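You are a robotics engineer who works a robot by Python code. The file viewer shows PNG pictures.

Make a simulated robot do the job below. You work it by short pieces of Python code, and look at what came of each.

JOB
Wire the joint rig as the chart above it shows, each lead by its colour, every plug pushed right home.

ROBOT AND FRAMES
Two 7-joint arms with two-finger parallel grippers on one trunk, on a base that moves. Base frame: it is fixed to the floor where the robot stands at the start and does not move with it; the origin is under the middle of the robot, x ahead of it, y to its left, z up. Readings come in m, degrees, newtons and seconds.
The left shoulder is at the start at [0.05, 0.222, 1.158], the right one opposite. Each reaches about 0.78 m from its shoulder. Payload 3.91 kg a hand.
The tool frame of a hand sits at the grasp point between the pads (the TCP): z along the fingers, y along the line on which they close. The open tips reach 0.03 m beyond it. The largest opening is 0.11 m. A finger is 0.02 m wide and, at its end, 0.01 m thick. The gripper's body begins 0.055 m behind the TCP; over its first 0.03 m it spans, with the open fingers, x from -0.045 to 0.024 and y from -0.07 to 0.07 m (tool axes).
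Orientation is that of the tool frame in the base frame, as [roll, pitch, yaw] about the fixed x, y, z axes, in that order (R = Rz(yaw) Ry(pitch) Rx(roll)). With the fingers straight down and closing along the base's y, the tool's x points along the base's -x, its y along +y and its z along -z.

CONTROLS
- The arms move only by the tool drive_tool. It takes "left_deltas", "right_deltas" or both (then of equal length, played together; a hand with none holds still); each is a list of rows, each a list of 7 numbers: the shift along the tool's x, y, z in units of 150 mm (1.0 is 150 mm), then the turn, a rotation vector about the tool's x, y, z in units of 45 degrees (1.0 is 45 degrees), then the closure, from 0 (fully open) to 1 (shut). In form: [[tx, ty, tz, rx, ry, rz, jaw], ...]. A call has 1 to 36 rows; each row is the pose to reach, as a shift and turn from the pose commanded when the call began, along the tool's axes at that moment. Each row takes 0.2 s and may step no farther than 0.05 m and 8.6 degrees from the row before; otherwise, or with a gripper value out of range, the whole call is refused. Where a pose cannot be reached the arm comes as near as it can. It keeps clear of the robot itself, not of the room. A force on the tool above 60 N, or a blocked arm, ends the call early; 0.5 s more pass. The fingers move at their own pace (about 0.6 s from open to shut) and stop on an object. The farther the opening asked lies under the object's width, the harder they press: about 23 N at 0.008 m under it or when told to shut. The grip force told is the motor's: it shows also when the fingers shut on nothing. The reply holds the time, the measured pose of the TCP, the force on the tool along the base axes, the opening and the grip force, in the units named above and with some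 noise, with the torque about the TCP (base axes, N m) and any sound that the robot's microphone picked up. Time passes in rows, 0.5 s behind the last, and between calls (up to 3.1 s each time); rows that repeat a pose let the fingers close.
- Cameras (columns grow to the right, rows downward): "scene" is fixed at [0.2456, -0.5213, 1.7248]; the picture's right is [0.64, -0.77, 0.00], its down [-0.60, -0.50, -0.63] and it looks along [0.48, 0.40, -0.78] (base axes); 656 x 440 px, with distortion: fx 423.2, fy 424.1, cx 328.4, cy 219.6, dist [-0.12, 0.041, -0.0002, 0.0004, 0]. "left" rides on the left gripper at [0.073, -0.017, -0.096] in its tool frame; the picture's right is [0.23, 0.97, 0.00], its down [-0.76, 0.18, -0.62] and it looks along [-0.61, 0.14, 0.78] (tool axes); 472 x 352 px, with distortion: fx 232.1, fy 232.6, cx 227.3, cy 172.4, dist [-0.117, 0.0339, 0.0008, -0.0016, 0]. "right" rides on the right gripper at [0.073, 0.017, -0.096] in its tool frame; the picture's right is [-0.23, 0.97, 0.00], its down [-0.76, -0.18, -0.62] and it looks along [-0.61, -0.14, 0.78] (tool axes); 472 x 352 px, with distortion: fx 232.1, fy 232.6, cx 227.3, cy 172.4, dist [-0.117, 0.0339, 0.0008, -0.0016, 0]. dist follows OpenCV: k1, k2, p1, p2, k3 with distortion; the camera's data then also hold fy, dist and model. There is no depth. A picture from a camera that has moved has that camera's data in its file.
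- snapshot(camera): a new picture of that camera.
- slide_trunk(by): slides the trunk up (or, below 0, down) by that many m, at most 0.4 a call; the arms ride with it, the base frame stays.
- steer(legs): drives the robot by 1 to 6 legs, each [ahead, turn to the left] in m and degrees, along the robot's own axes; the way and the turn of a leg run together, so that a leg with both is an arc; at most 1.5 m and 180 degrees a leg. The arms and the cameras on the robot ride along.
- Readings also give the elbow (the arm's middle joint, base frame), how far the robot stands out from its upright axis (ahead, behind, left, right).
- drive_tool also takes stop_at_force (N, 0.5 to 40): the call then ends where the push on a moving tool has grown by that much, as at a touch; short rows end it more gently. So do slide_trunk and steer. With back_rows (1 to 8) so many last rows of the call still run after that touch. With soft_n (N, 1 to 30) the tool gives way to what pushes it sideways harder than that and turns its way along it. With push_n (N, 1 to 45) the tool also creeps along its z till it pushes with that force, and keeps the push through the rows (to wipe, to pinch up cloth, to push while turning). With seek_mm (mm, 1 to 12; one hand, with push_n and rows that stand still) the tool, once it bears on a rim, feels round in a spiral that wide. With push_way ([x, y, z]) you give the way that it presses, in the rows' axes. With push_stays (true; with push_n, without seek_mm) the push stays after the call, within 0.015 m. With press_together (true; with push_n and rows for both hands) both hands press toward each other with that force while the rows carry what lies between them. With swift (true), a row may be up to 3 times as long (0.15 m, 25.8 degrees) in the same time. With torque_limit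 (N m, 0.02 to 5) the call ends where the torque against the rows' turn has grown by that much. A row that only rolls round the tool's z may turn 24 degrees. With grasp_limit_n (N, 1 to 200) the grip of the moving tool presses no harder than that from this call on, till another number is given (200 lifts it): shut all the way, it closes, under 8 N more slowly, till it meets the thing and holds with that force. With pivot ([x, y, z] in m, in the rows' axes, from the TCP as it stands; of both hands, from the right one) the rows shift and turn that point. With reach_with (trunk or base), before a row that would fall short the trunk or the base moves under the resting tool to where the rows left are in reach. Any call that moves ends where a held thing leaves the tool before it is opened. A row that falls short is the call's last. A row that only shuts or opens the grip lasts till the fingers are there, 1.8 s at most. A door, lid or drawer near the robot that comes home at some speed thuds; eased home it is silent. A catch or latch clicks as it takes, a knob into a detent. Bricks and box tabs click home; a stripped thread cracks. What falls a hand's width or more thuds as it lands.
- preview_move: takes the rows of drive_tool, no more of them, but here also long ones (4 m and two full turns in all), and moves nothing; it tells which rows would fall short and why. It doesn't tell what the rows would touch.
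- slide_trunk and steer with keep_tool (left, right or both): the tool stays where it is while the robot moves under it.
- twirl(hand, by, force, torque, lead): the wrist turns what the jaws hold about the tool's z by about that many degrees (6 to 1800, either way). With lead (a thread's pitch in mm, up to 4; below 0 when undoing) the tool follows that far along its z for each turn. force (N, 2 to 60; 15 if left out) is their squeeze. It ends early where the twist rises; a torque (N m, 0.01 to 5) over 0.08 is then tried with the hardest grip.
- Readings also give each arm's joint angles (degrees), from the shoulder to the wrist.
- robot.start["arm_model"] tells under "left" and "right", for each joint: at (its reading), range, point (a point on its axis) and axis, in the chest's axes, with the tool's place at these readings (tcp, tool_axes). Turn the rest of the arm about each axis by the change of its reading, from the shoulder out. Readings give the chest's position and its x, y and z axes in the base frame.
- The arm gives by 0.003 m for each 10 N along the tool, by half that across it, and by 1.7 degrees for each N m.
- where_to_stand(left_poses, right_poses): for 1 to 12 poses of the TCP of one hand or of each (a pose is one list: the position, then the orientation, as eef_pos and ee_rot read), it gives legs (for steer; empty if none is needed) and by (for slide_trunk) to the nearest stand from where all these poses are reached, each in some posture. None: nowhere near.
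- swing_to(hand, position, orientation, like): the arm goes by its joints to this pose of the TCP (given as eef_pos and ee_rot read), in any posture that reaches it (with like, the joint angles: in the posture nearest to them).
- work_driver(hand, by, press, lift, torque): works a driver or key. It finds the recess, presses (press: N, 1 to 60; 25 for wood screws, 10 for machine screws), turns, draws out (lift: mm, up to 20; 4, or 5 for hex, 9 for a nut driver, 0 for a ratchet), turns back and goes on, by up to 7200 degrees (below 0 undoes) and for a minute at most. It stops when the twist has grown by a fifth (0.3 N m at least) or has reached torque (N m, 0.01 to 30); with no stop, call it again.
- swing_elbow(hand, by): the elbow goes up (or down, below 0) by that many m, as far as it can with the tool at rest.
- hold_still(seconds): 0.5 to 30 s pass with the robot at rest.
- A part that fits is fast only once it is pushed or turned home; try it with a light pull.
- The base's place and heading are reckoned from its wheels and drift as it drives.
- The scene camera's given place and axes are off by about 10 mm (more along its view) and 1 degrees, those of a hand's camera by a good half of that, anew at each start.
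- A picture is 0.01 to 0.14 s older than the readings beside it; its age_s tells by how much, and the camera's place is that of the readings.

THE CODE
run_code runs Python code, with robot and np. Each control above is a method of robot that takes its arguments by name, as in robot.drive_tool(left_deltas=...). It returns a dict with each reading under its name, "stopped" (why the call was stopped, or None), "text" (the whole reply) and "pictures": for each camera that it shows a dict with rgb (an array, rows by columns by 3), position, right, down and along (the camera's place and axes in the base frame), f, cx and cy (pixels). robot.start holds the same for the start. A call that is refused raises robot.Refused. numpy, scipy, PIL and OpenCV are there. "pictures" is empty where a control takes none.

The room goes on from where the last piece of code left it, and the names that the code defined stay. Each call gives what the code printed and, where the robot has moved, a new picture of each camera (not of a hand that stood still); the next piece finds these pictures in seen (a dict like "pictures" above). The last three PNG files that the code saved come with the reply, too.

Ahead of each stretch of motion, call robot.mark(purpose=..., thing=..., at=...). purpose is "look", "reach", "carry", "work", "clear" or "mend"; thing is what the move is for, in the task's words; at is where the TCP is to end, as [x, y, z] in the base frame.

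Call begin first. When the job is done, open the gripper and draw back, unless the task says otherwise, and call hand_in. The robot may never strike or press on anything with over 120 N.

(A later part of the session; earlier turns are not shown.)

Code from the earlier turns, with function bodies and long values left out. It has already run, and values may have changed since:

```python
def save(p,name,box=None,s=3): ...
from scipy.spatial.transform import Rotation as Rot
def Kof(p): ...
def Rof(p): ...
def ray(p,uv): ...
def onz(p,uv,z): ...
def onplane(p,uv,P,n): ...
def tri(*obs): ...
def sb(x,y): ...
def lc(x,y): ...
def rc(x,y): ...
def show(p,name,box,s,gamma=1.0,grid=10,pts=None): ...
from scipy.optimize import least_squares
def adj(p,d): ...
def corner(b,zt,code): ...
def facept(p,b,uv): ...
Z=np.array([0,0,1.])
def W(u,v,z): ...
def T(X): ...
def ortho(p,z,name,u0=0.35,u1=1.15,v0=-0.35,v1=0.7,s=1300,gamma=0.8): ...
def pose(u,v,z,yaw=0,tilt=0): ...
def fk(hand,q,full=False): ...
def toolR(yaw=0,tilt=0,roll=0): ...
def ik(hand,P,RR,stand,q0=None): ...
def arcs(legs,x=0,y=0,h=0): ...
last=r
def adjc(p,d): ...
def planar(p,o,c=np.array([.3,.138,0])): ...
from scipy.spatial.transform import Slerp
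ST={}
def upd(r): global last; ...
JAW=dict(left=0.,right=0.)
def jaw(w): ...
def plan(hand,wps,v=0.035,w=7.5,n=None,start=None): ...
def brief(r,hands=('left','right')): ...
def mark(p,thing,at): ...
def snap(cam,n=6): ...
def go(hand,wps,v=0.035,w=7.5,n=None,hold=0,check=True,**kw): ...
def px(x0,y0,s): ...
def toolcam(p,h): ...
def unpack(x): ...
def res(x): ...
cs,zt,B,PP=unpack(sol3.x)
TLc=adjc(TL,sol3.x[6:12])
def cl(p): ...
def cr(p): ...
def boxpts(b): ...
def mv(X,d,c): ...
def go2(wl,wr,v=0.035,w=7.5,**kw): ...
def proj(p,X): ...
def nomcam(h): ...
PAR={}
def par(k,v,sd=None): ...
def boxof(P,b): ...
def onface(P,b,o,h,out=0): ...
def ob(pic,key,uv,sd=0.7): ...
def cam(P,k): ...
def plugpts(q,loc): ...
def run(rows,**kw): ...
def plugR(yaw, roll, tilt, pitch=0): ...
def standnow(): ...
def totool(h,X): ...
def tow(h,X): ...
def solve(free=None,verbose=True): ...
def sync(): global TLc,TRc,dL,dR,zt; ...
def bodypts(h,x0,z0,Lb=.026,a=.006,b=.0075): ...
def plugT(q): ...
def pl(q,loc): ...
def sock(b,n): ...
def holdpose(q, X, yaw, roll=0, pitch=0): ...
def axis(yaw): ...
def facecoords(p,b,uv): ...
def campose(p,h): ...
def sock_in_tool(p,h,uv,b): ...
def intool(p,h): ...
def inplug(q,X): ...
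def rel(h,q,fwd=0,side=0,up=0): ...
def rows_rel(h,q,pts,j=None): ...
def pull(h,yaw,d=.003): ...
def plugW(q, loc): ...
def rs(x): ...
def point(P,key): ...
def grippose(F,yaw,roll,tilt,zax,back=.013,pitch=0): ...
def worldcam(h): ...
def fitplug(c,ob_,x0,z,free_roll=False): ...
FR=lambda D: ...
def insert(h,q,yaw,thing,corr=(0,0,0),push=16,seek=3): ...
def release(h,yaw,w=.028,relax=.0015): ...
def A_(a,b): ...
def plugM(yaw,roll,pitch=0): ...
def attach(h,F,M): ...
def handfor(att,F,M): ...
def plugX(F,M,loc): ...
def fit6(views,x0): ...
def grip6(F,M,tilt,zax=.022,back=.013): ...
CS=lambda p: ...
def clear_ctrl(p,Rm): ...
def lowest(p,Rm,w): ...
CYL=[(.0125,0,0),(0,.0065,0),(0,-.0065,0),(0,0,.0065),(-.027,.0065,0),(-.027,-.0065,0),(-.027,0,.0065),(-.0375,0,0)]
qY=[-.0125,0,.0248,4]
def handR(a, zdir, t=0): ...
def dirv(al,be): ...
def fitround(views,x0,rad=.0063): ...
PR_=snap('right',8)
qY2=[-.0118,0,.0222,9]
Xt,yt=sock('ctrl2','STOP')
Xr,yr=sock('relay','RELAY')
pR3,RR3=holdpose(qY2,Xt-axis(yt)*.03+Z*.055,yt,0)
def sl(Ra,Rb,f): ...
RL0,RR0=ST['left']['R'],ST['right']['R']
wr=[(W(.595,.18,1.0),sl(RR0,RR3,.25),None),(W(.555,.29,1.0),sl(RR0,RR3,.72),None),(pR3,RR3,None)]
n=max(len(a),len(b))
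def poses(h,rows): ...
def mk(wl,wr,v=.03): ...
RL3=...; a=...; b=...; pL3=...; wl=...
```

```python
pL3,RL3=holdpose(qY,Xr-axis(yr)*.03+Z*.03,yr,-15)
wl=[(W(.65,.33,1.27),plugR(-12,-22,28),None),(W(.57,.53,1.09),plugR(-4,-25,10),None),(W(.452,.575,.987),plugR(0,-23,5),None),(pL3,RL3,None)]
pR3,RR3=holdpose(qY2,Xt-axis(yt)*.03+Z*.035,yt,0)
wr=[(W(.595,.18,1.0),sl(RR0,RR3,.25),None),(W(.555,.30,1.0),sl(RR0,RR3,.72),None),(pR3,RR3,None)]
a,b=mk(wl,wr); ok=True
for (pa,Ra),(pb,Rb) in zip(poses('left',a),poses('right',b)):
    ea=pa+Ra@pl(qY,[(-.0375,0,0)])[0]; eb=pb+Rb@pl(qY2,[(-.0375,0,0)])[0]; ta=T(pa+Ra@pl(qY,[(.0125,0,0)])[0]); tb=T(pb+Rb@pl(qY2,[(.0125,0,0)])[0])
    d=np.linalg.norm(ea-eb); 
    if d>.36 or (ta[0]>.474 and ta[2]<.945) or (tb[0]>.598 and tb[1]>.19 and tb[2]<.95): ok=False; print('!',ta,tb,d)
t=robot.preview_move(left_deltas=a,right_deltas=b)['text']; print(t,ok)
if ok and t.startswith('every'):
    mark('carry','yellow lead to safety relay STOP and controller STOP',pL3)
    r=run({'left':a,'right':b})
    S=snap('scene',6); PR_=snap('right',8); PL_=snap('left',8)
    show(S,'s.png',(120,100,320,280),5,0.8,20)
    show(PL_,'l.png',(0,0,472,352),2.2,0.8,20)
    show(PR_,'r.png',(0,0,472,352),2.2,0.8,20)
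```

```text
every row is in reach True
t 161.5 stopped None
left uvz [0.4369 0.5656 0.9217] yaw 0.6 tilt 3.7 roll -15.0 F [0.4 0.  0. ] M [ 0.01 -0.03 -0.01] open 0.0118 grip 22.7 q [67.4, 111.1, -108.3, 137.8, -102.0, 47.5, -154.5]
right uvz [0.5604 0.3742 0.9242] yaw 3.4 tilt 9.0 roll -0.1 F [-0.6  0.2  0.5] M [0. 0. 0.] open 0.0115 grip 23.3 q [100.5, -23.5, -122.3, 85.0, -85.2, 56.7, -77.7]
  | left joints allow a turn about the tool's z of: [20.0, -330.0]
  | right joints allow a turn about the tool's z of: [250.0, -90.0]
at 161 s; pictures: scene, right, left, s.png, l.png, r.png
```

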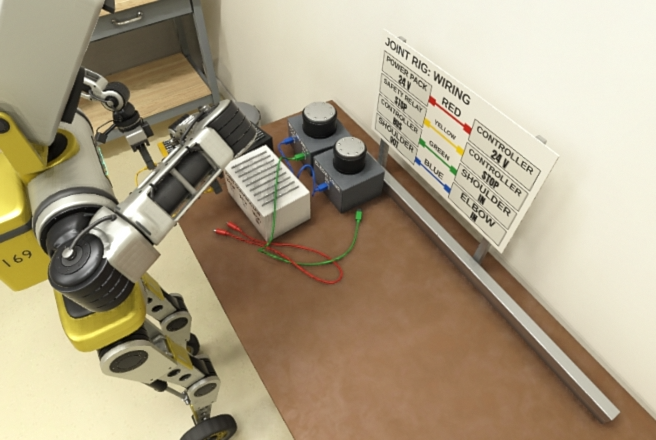

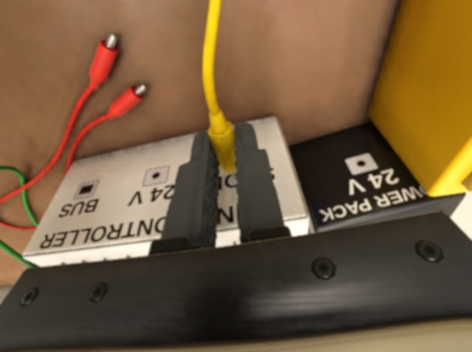

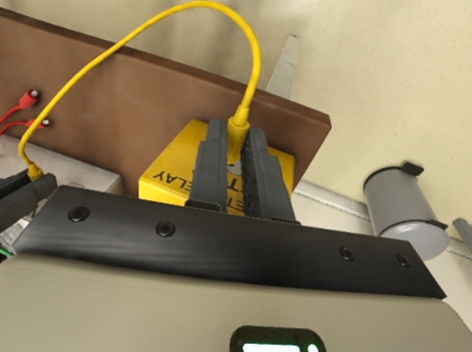

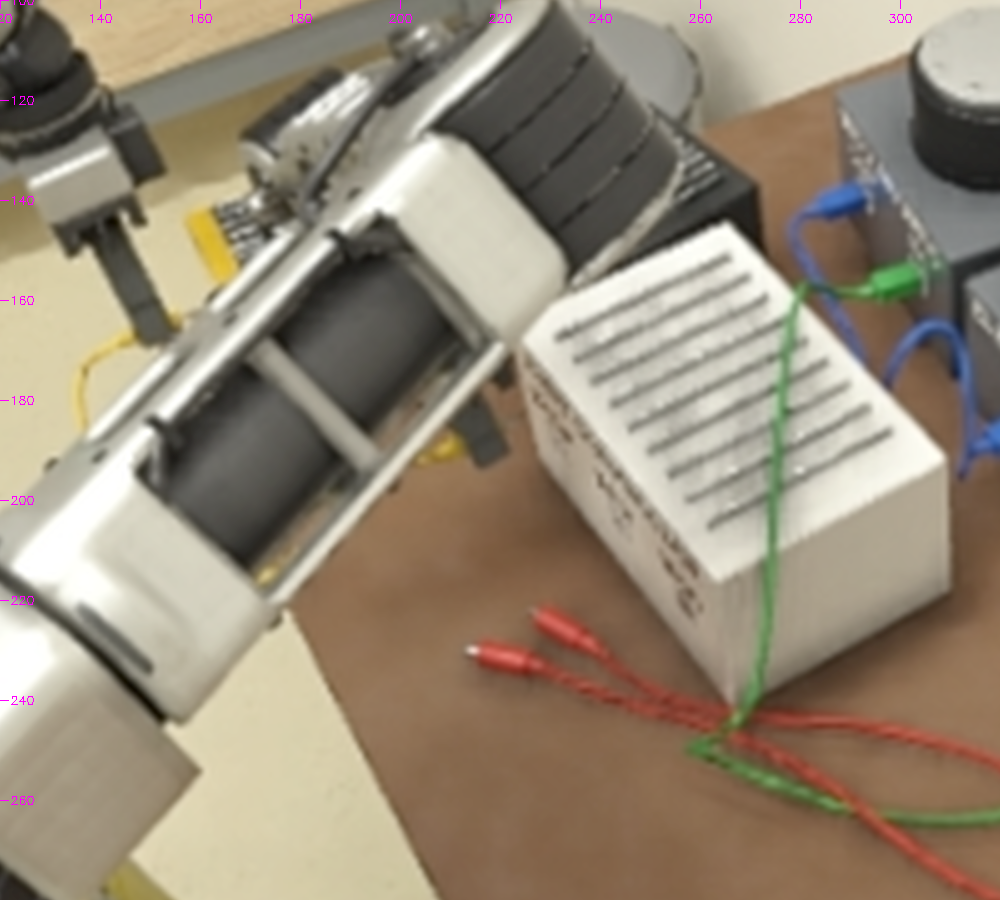

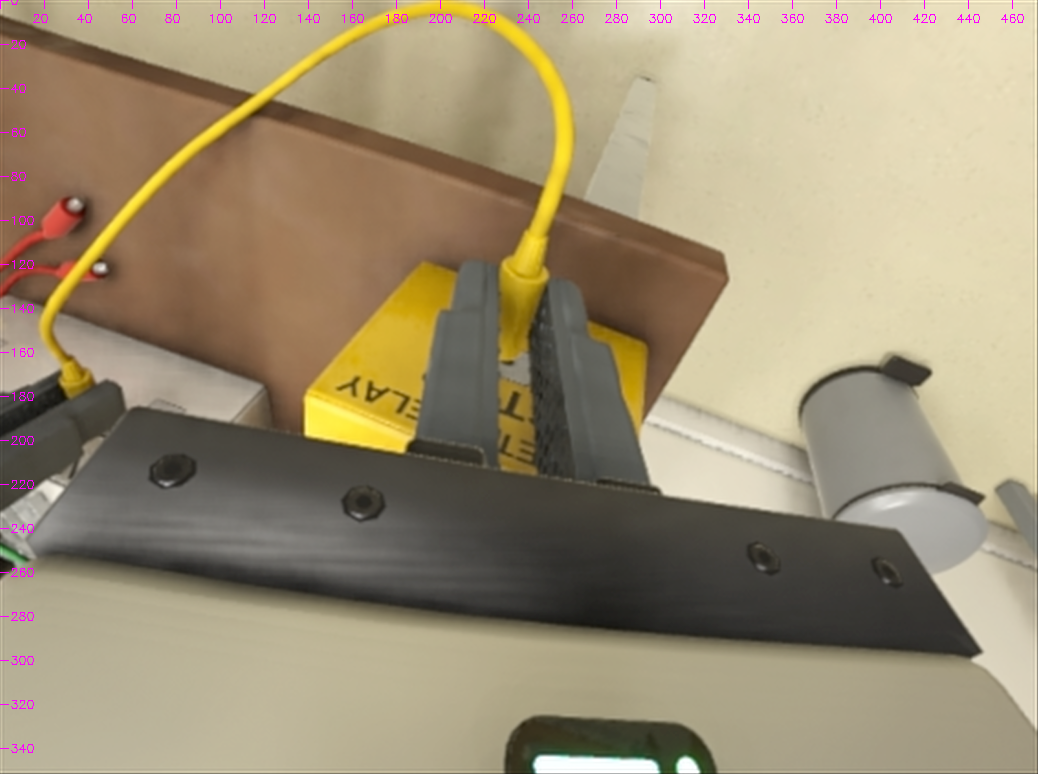

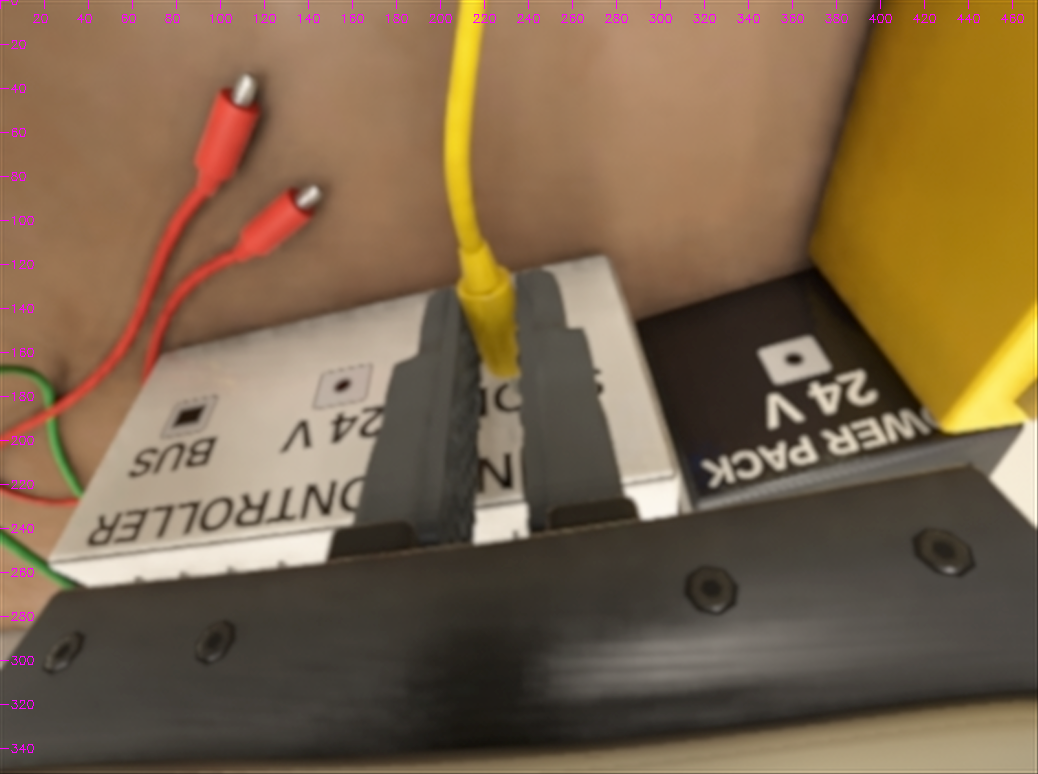

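```python
print(T(pL3),T(ST['left']['mp']),T(pR3),T(ST['right']['mp']))
def boxpts(b,dn):
    x,y,a=PAR['pos_'+b]; w,d,h=PAR['dim_'+dn][:3]; e=np.array([np.cos(a),np.sin(a),0]); l=np.array([-np.sin(a),np.cos(a),0]); o=np.array([x,y,zt])
    return np.array([o+l*i*w+Z*k*h for i in(0,1) for k in(0,1)])
print(PAR['dim_relay'],PAR['dim_ctrl'])
def frame(X,yaw,s=.01): return np.array([X]+[X+plugM(yaw,0,0)@np.array([0,y,z]) for y in(-s,s) for z in(-s,s)])
WL50=worldcam('left'); WR50=worldcam('right'); L50=PL_; R50=PR_
show(PL_,'l.png',(130,100,310,220),6,0.8,10,pts=proj(WL50,np.vstack([boxpts('relay','relay'),frame(Xr,yr)])))
Xv,_=sock('ctrl2','V24'); Xb,_=sock('ctrl2','BUS'); Xp,yp=sock('pack2','PACK')
show(PR_,'r.png',(15,100,400,270),3.3,0.8,20,pts=proj(WR50,np.vstack([boxpts('ctrl2','ctrl'),frame(Xv,yt),frame(Xb,yt),frame(Xt,yt),frame(Xp,yp)])))
show(PL_,'l2.png',(0,140,100,210),10,0.8,10,pts=proj(WL50,np.vstack([tow('right',pl(qY2,[(-.0375,0,0),(-.027,0,0),(0,0,0),(.0125,0,0)])),frame(Xt,yt),tow('right',[(-.0074,.006,.028),(.0106,.006,.028),(.0106,-.006,.028)])])))
```

```text
[0.4372 0.5673 0.921 ] [0.4369 0.5656 0.9217] [0.5613 0.3756 0.923 ] [0.5604 0.3742 0.9242]
[0.1076 0.1386 0.0952] [0.2189 0.1385 0.1055]
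at 161 s; pictures: l.png, r.png, l2.png
```

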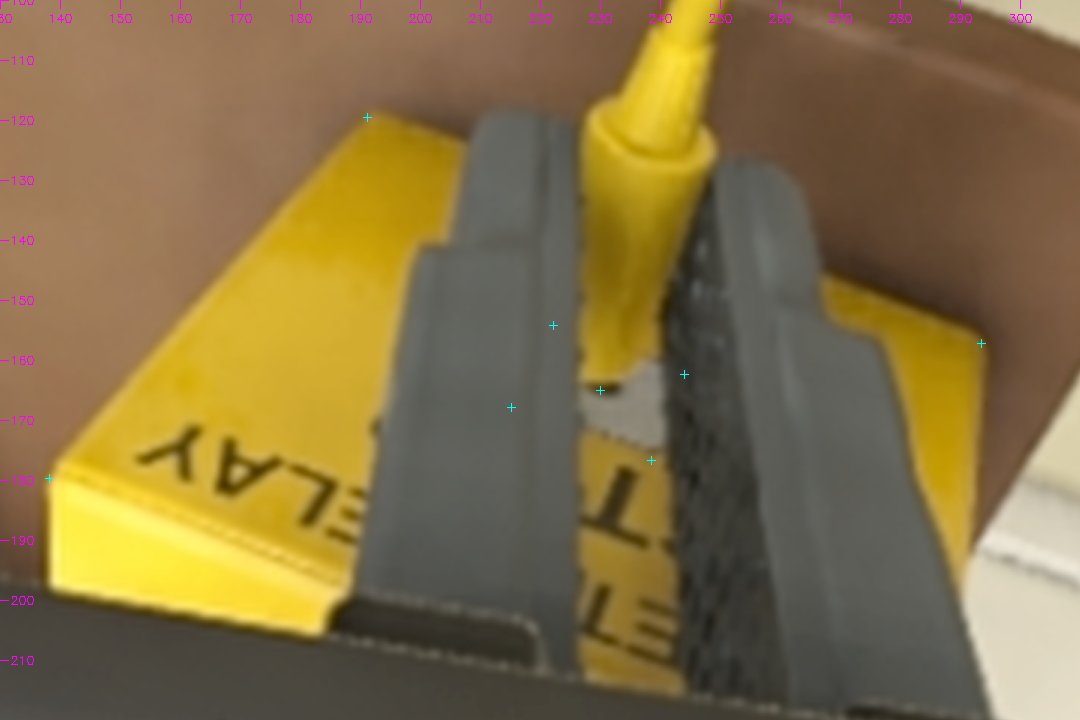

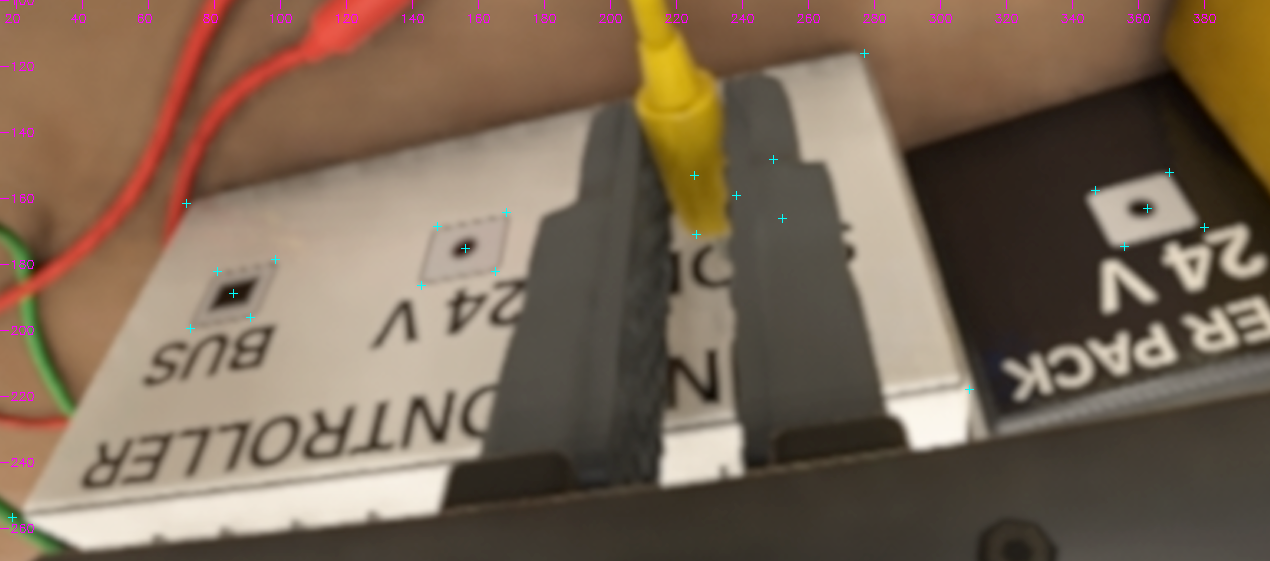

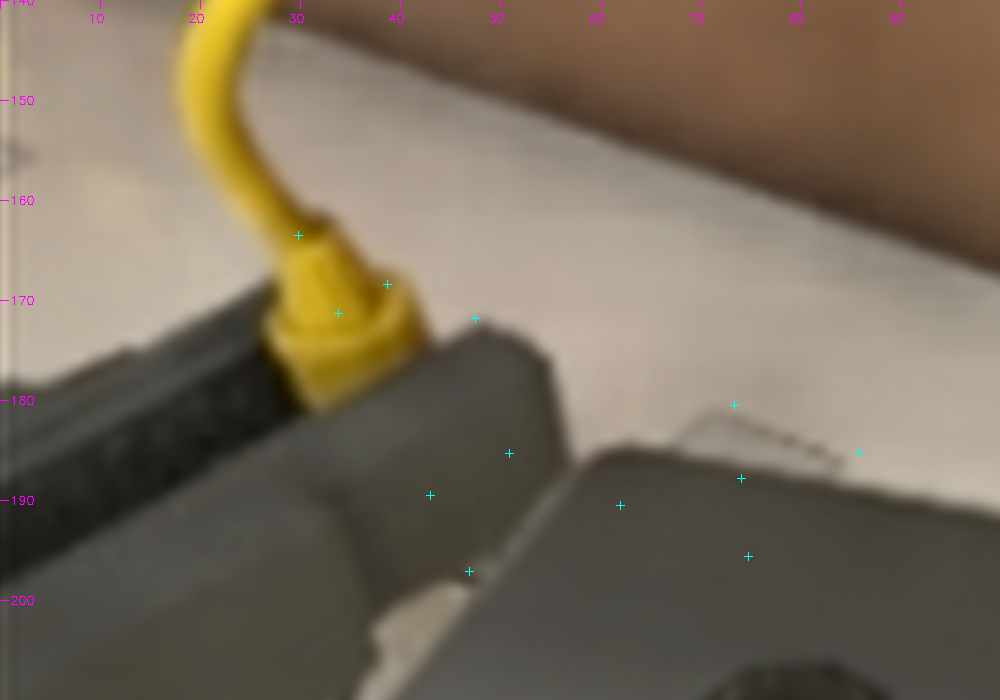

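```python
pL4,RL4=holdpose(qY,Xr-axis(yr)*.021-Z*.0005,yr,-12)
pR4,RR4=holdpose(qY2,Xt-axis(yt)*.021,yt,0)
mark('carry','yellow lead to safety relay STOP and controller STOP',pL4)
r=go2([(pL4,RL4,None)],[(pR4,RR4,None)],v=.014)
PR_=snap('right',8); PL_=snap('left',8)
def ring(D,r=.0023): return [(D,r*np.cos(t),r*np.sin(t)) for t in np.arange(4)*np.pi/2]
show(PL_,'l.png',(205,140,260,205),14,0.7,5,pts=proj(worldcam('left'),frame(Xr,yr)))
show(PR_,'r.png',(205,150,260,215),14,0.7,5,pts=proj(worldcam('right'),frame(Xt,yt)))
print(proj(TLc,pl(qY,[(.021,0,0),(.0125,0,0)])),proj(TRc,pl(qY2,[(.021,0,0),(.0125,0,0)])))
print(proj(worldcam('left'),Xr),proj(worldcam('right'),Xt))
show(PL_,'l2.png',(0,0,472,352),2.2,0.8,20)
```

```text
t 162.9 stopped None
left uvz [0.4483 0.566  0.8916] yaw 0.4 tilt 3.8 roll -12.2 F [0.2 0.1 0.5] M [-0.05 -0.01  0.  ] open 0.0118 grip 22.8 q [66.4, 104.1, -112.5, 134.5, -111.9, 44.3, -145.8]
right uvz [0.5698 0.3754 0.8872] yaw 4.0 tilt 8.8 roll 0.1 F [ 0.2  0.4 -0.3] M [0.03 0.02 0.04] open 0.0115 grip 23.3 q [88.3, -21.4, -120.7, 79.5, -95.9, 61.3, -79.9]
  | left joints allow a turn about the tool's z of: [30.0, -330.0]
  | right joints allow a turn about the tool's z of: [280.0, -90.0]
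[[221.0702 180.0711]
 [223.7563 171.4354]] [[237.9435 187.6181]
 [235.3534 179.4338]]
[[221.3434 179.4796]] [[238.3433 188.2079]]
at 163 s; pictures: scene, right, left, l.png, r.png, l2.png
```

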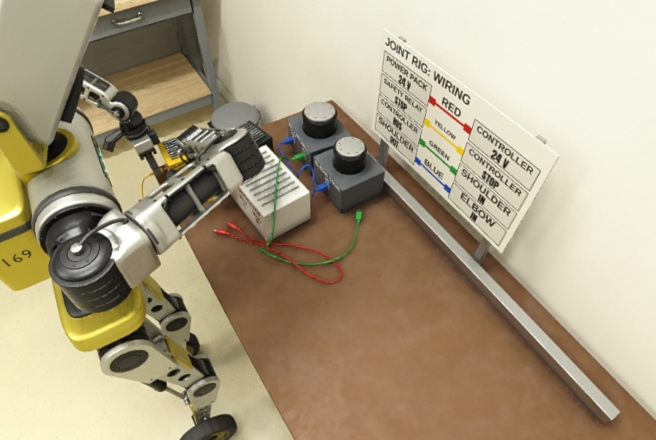

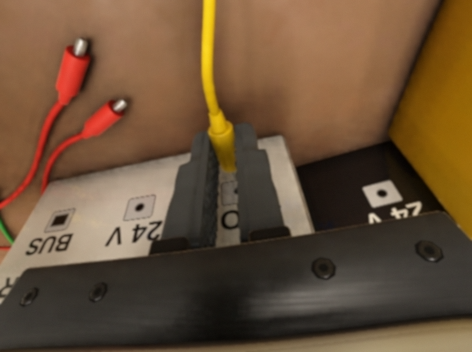

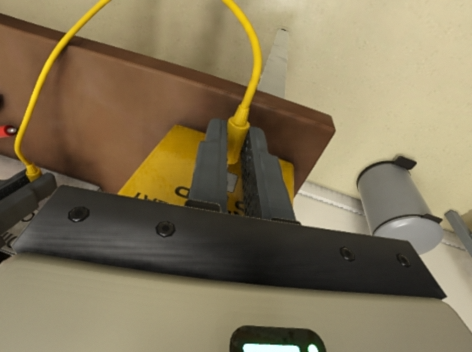

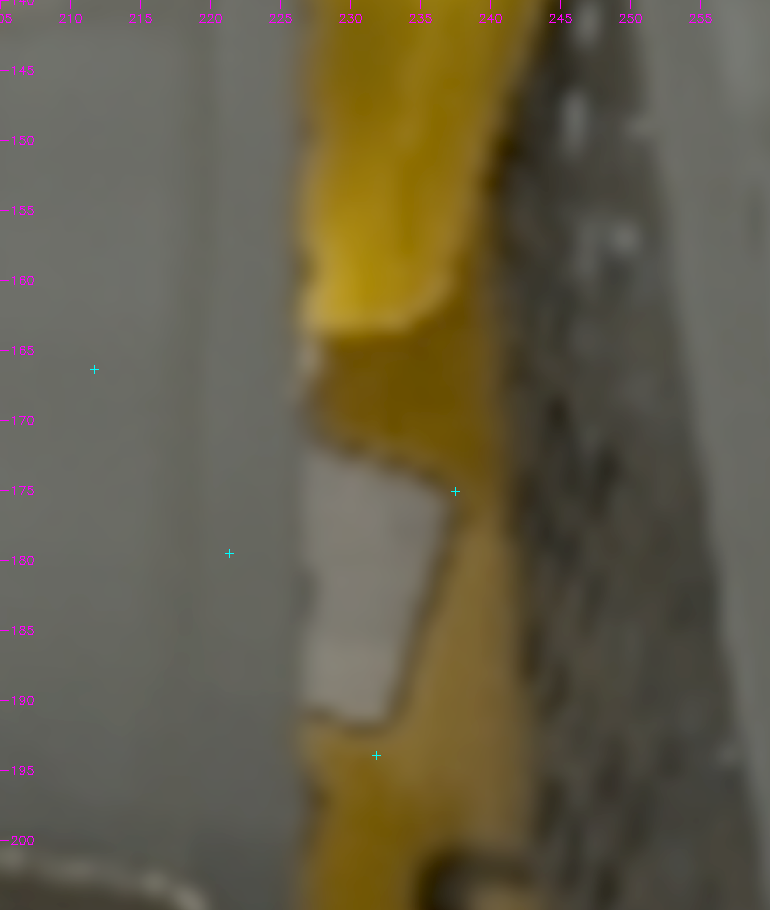

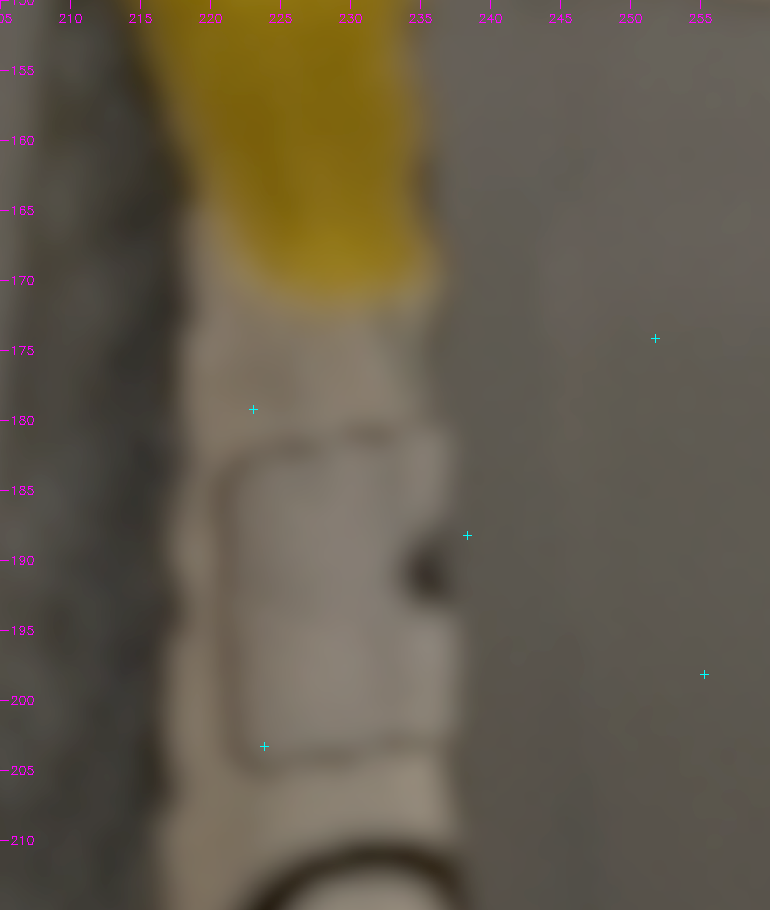

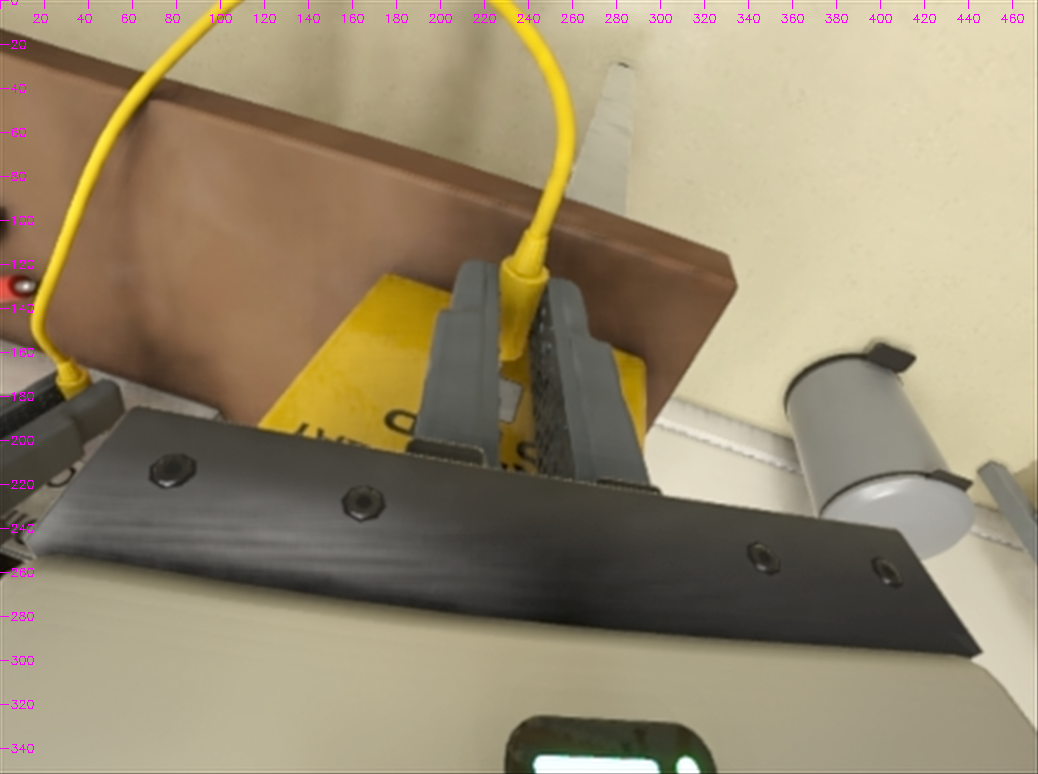

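```python
def darkc(p,uv,r=5):
    g=p['rgb'].astype(float).mean(2); x,y=int(round(uv[0])),int(round(uv[1])); sub=g[y-r:y+r+1,x-r:x+r+1]
    bg=np.percentile(sub,75); w=np.clip(bg-sub-.25*(bg-sub.min()),0,None); yy,xx=np.mgrid[y-r:y+r+1,x-r:x+r+1]; return np.array([(w*xx).sum(),(w*yy).sum()])/w.sum()
R51=PR_; WR51=worldcam('right')
o51=[(Xv,darkc(R51,(139.5,207.5),6)),(Xb,darkc(R51,(60,220),9)),(Xp,darkc(R51,(382.5,193.5),6)),(Xt,np.array([235.4,191.1]))]
o50=[(Xv,darkc(R50,(155.5,175),5)),(Xb,darkc(R50,(85.5,188.5),8)),(Xp,darkc(R50,(360.5,163),5))]
for cam,o in((WR50,o50),(WR51,o51)):
    for X,uv in o: print(uv.round(1),(uv-proj(cam,X)[0]).round(1))
    s=least_squares(lambda x:np.concatenate([proj(cam,X+W(*x))[0]-uv for X,uv in o]),[0,0,0],x_scale=.001); print('offset',s.x,s.fun.round(1))
show(R51,'r.png',(30,110,420,260),3.3,0.8,20,pts=proj(WR51,np.vstack([boxpts('ctrl2','ctrl'),frame(Xv,yt),frame(Xb,yt),frame(Xt,yt),frame(Xp,yp)])))
```

```text
[155.5 175.1] [-0.2  0. ]
[ 85.7 189. ] [0.2 0.2]
[360.8 163.1] [-1.9 -0. ]
offset [ 0.0011 -0.0009 -0.001 ] [-0.1  0.   0.1 -0.2  0.   0.2]
[139.2 206.9] [-1.6  2.3]
[ 59.3 219.8] [-1.5  2.2]
[381.6 192.9] [-2.8  2.8]
[235.4 191.1] [-2.9  2.9]
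offset [ 0.0015 -0.0021  0.0008] [-0.4  0.2  0.2  0.  -0.  -0.2  0.2 -0. ]
at 163 s; pictures: r.png
```

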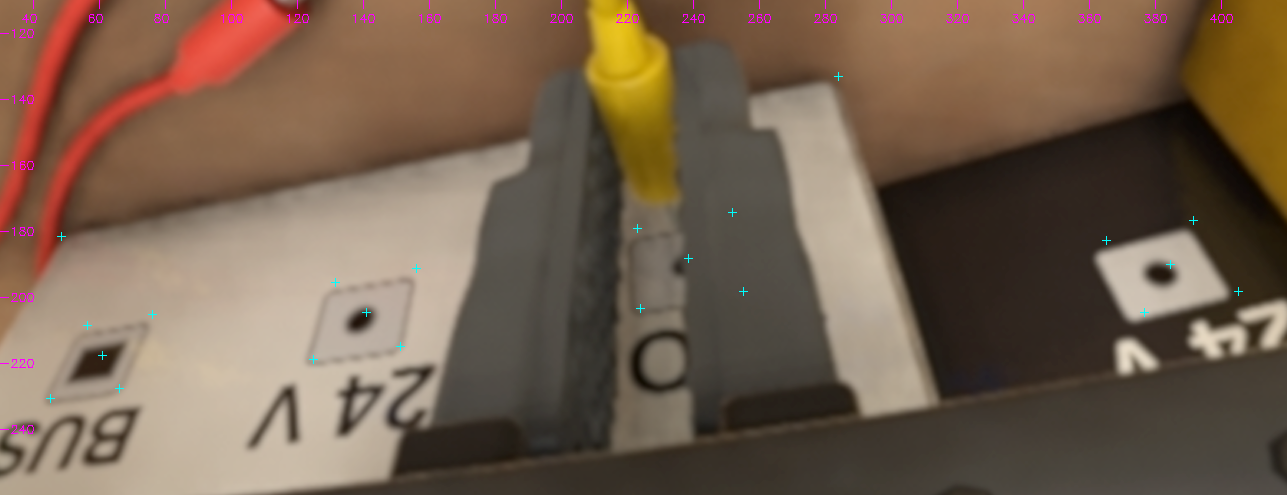

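```python
dR_=inplug(qY2,totool('right',Xt+W(.0015,-.0021,.0008))[0]); print(dR_)
r=insert('left',qY,yr,'yellow plug into safety relay STOP',corr=(.004,.0003,-.0005),push=14)
PL_=snap('left',8)
show(PL_,'l.png',(0,0,472,352),2.2,0.8,20)
show(PL_,'l2.png',(195,95,275,195),10,0.7,10,pts=np.vstack([proj(TLc,pl(qY,CYL)),proj(worldcam('left'),frame(Xr,yr))]))
```

```text
[ 0.0226 -0.002   0.0012]
t 163.4 stopped None
left uvz [0.4503 0.5681 0.8912] yaw 0.5 tilt 3.6 roll -12.2 F [-4.1 -0.1  0.5] M [ 0.03  0.08 -0.03] open 0.0118 grip 23.1 q [66.5, 103.6, -112.1, 133.8, -111.1, 44.7, -146.1]
  | left joints allow a turn about the tool's z of: [20.0, -320.0]
t 171.4 stopped stopped in row 3 (left hand): it sank and bears again, or is held from two sides; the commanded pose is now the measured one
left uvz [0.4598 0.5661 0.8975] yaw 0.5 tilt 2.0 roll -11.7 F [-2.6  1.4  0.3] M [ 0.04  0.04 -0.02] open 0.0118 grip 22.7 q [65.8, 101.6, -108.1, 133.2, -108.0, 48.4, -145.6]
  | left joints allow a turn about the tool's z of: [20.0, -320.0]
  | the left tool went since the first touch: [0.0098, -0.0047, 0.0062]
  | stopped in row 3 (left hand): it sank and bears again, or is held from two sides; the commanded pose is now the measured one
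travel [0.0128 0.0001 0.0064]
at 171 s; pictures: scene, left, l.png, l2.png
```

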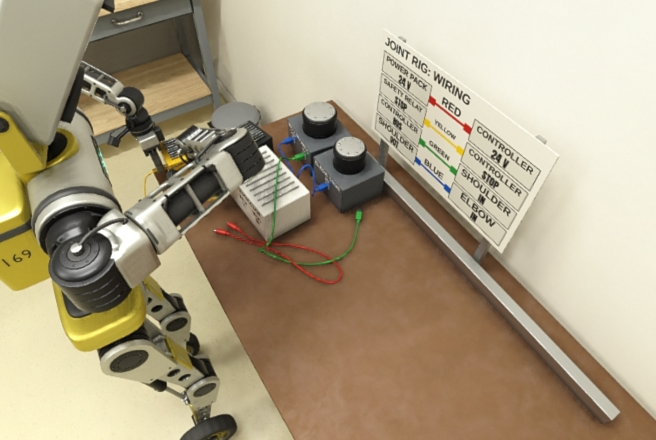

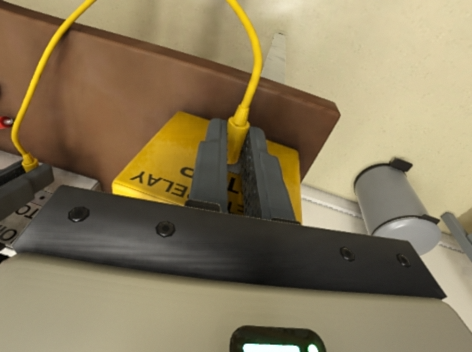

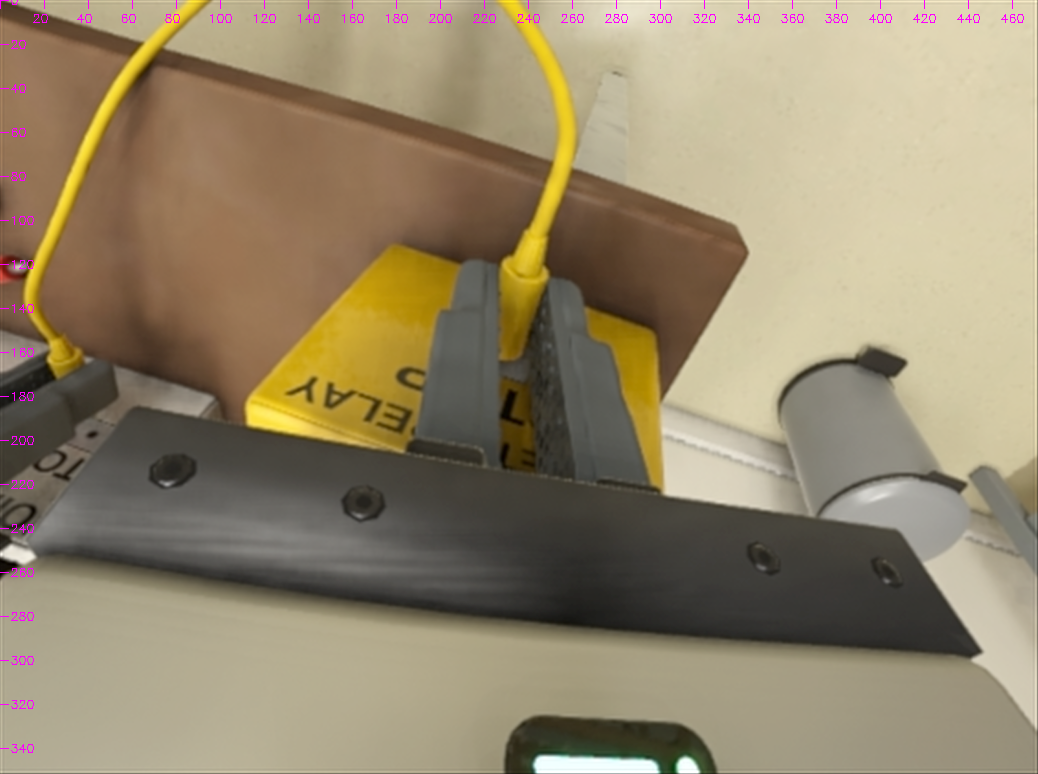

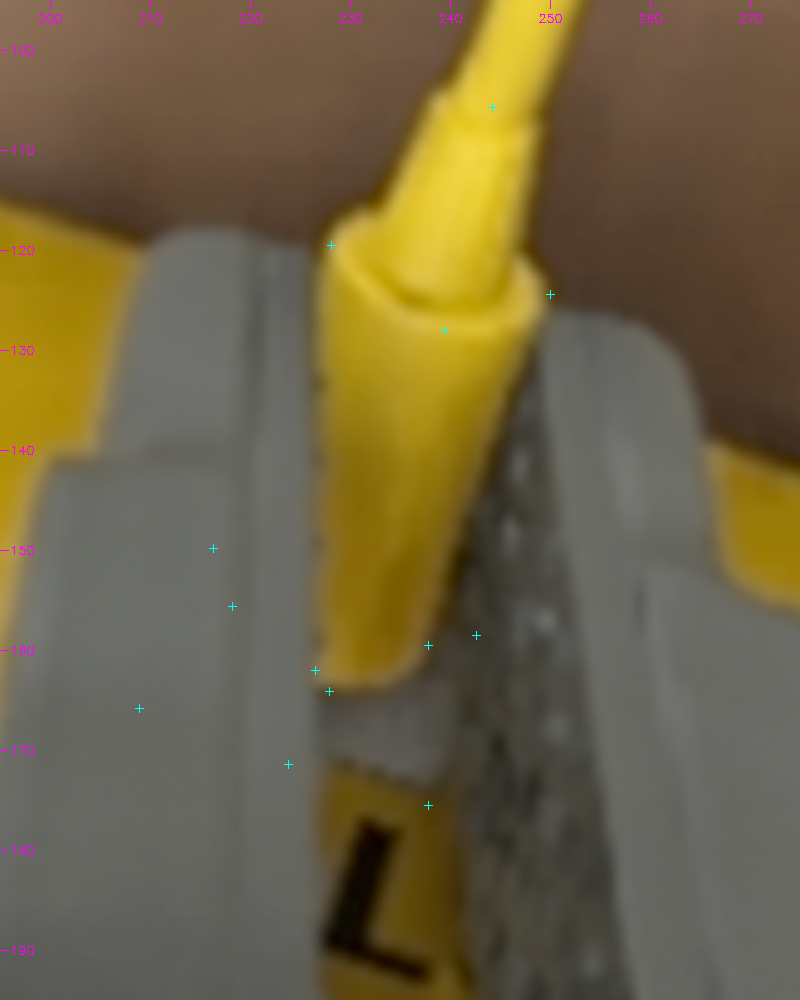

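```python
WL52=worldcam('left'); L52=PL_
show(PL_,'l.png',(100,95,320,230),5,0.8,10,pts=proj(WL52,np.vstack([boxpts('relay','relay'),frame(Xr,yr)])))
S=snap('scene',10); cS=CS(S)
show(S,'s.png',(135,140,195,200),15,0.8,5,pts=proj(cS,np.vstack([boxpts('relay','relay'),tow('left',pl(qY,[(-.0375,0,0),(0,0,0)])),[Xr]])))
print(last['text'])
print(inplug(qY,totool('left',Xr)[0]))
```

```text
t: 171.4
left_eef_pos: [0.6164, 0.3899, 0.8975]
left_ee_rot: [-168.3, 2.0, 161.9]
left_wrist_force: [-2.0, 2.2, 0.3]
left_mean force: [-6.97, 2.65, 0.92]
left_ft_torque: [0.05, 0.03, -0.02]
left_opening: 0.0118
left_grip_force: 22.7
left_joint angles: [65.8, 101.6, -108.1, 133.2, -108.0, 48.4, -145.6]
left_elbow: [0.487, 0.6218, 1.2488]
right_eef_pos: [0.6598, 0.174, 0.8875]
right_ee_rot: [179.9, 8.9, 165.2]
right_wrist_force: [0.0, 0.8, -0.1]
right_mean force: [-0.01, 0.1, -0.16]
right_ft_torque: [-0.03, -0.03, 0.01]
right_opening: 0.0115
right_grip_force: 23.6
right_joint angles: [88.3, -21.4, -120.7, 79.5, -95.8, 61.3, -79.9]
right_elbow: [0.5684, -0.059, 1.2178]
left joints allow a turn about the tool's z of: [20.0, -320.0]
the left tool went since the first touch: [0.0098, -0.0047, 0.0062]
trunk travel left (down, up): [-0.478, 0.005]
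robot x, y, heading: [0.3022, 0.1378, -19.5]
stands out: [0.381, 0.293, 0.581, 0.293]
chest position: [0.3014, 0.1378, 1.2343]
chest axes: [[0.9412, -0.3379, 0.0003], [0.3379, 0.9412, -0.0001], [-0.0003, 0.0002, 1.0]]
stopped in row 3 (left hand): it sank and bears again, or is held from two sides; the commanded pose is now the measured one
[ 0.0083  0.0009 -0.0054]
at 171 s; pictures: l.png, s.png
```

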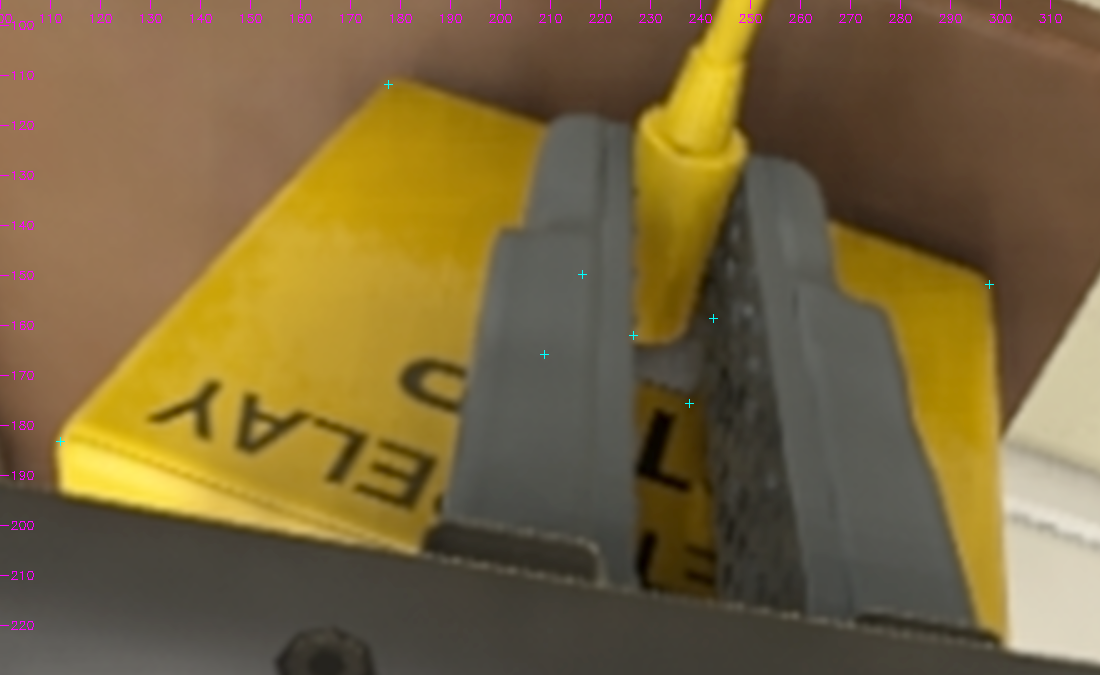

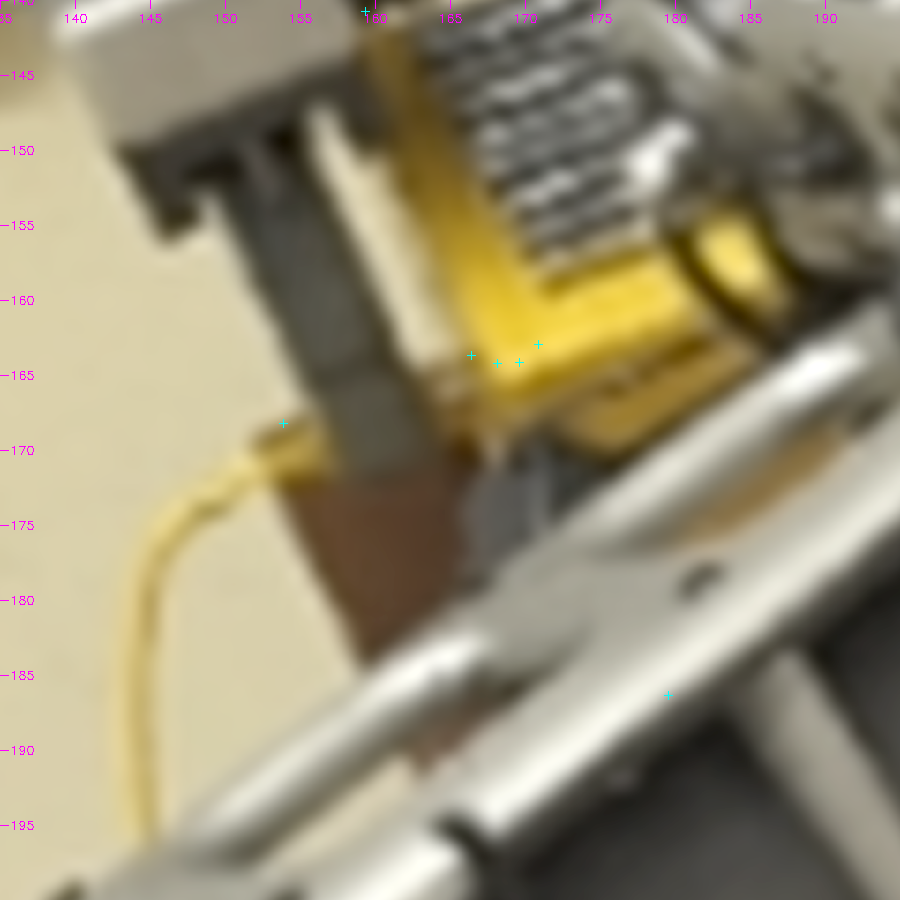

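```python
def press(h,yaw,d,F,n=4,pitch=0):
    v=ST[h]['R'].T@plugM(yaw,0,pitch)[:,0]; p0=ST[h]['mp'].copy()
    r=run({h:[[*map(float,v*x/.15),0,0,0,JAW[h]] for x in list(np.linspace(d/n,d,n))]},stop_at_force=F)
    print('moved',T(ST[h]['mp']-p0)); return r
mark('work','yellow plug into safety relay STOP',ST['left']['p']+axis(yr)*.004)
r=press('left',yr,.009,16)
PL_=snap('left',8)
show(PL_,'l.png',(100,95,320,230),5,0.8,10,pts=proj(cl(PL_),np.vstack([boxpts('relay','relay'),frame(Xr,yr)])))
show(PL_,'l2.png',(195,95,275,195),10,0.7,10,pts=np.vstack([proj(TLc,pl(qY,CYL))]))
```

```text
t 172.7 stopped None
left uvz [0.4643 0.5663 0.8977] yaw 0.5 tilt 1.5 roll -11.8 F [-10.5   1.1   5.1] M [ 0.02  0.1  -0.01] open 0.0118 grip 23.1 q [66.0, 100.5, -107.5, 132.3, -106.7, 49.3, -145.7]
  | left joints allow a turn about the tool's z of: [20.0, -320.0]
  | heard: snap
moved [0.0045 0.0001 0.0002]
at 173 s; pictures: scene, left, l.png, l2.png
```

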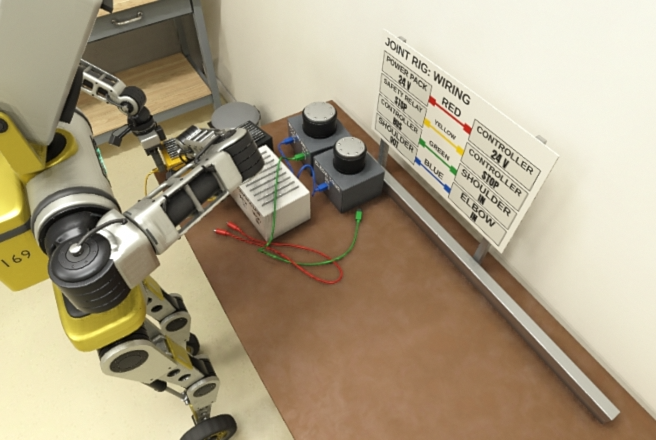

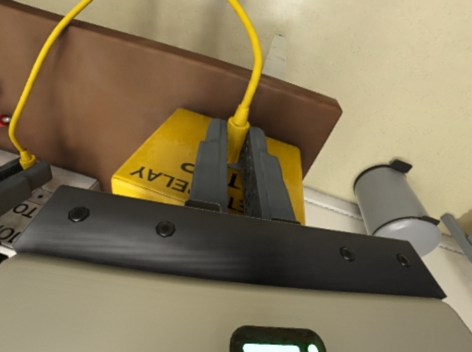

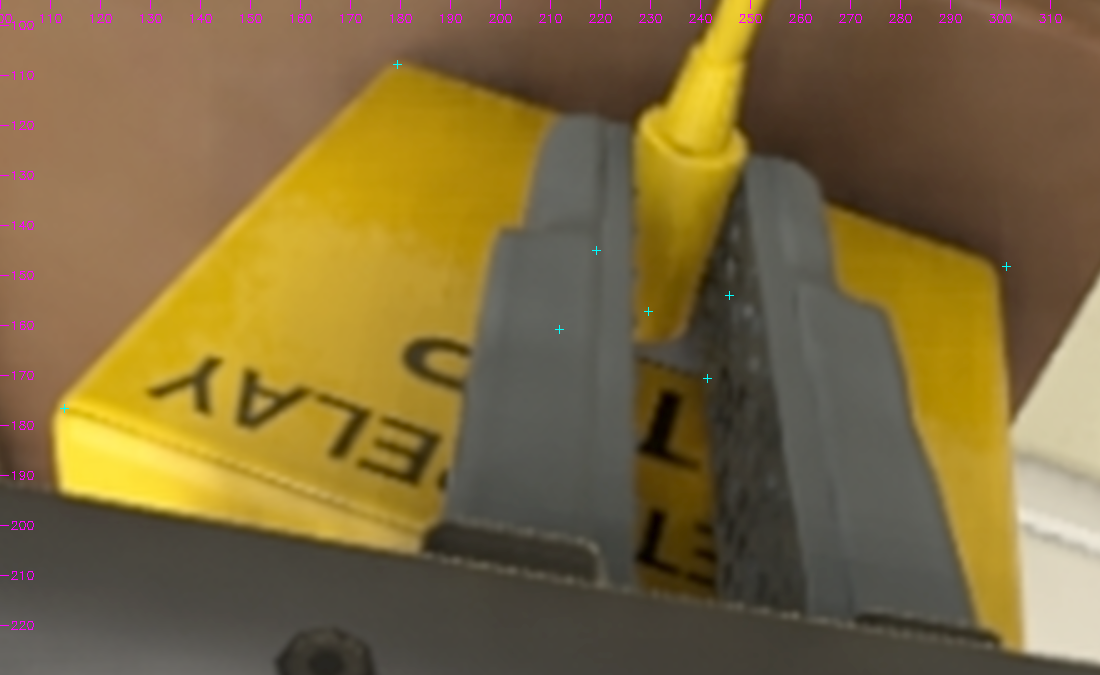

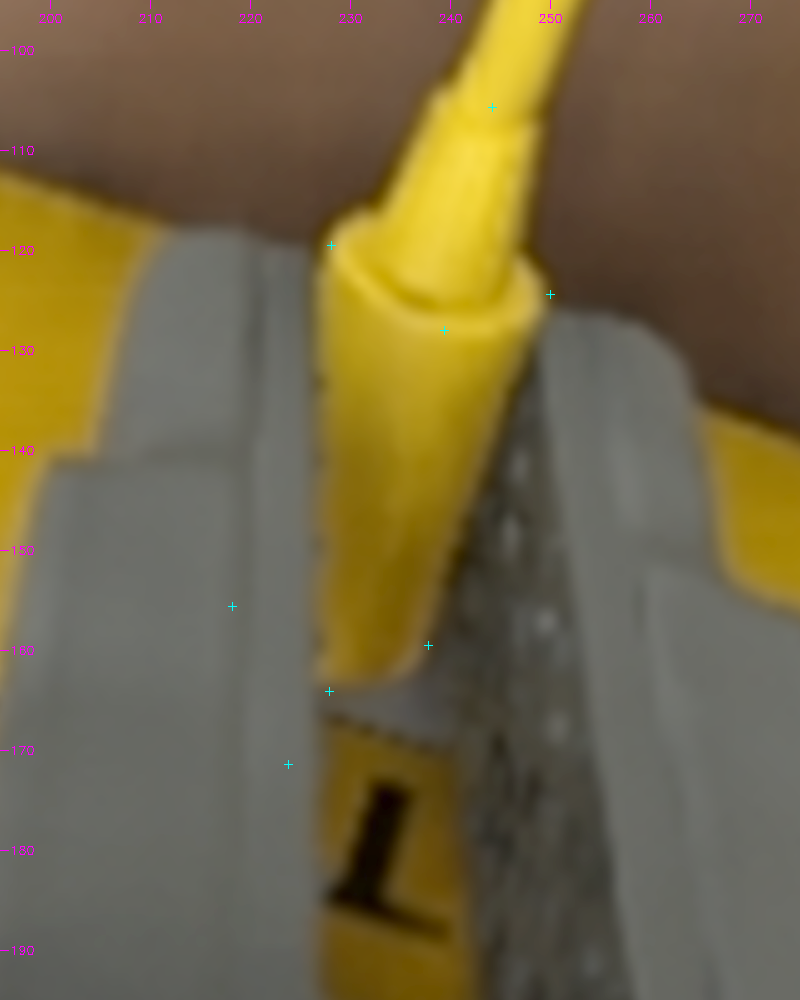

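```python
mark('work','yellow plug in safety relay STOP: light pull',ST['left']['mp']-axis(yr)*.002)
v=ST['left']['R'].T@(-axis(yr)*.0066+Z*.0005)
r=run({'left':[[*map(float,v*x/.15),0,0,0,1.0] for x in(.5,1,1,1)]}); print(T(r['left_mean force']))
PL_=snap('left',10); PR_=snap('right',10); cL=cl(PL_); cR=cr(PR_); L53=PL_; R53=PR_
pr,Rr=campose(PR_,'right'); print(T(pr))
pp=np.vstack([pl(qY2,[(-.0375,0,0),(-.027,0,0)]),[(.0106,.006,.028),(.0106,-.006,.028)]])@Rr.T+pr
show(PL_,'l.png',(0,135,110,225),10,0.8,5,pts=proj(cL,np.vstack([pp,frame(Xt,yt),boxpts('ctrl2','ctrl')])))
show(PL_,'l2.png',(195,95,275,195),6,0.7,10)
print(proj(cL,pp),proj(cL,Xt))
```

```text
t 173.5 stopped None
left uvz [0.4641 0.5663 0.8975] yaw 0.4 tilt 2.0 roll -11.8 F [-0.2 -0.5 -4.2] M [0.02 0.07 0.  ] open 0.0118 grip 23.3 q [65.6, 101.1, -107.6, 132.7, -107.5, 48.5, -145.7]
  | left joints allow a turn about the tool's z of: [20.0, -320.0]
[-0.4443 -0.561  -4.02  ]
[0.5704 0.3761 0.8875]
[[ 23.8594 150.6097]
 [ 27.9962 159.3976]
 [ 42.5231 160.2445]
 [ 32.8612 157.2751]] [[ 43.9892 194.1278]]
at 174 s; pictures: scene, l.png, l2.png
```

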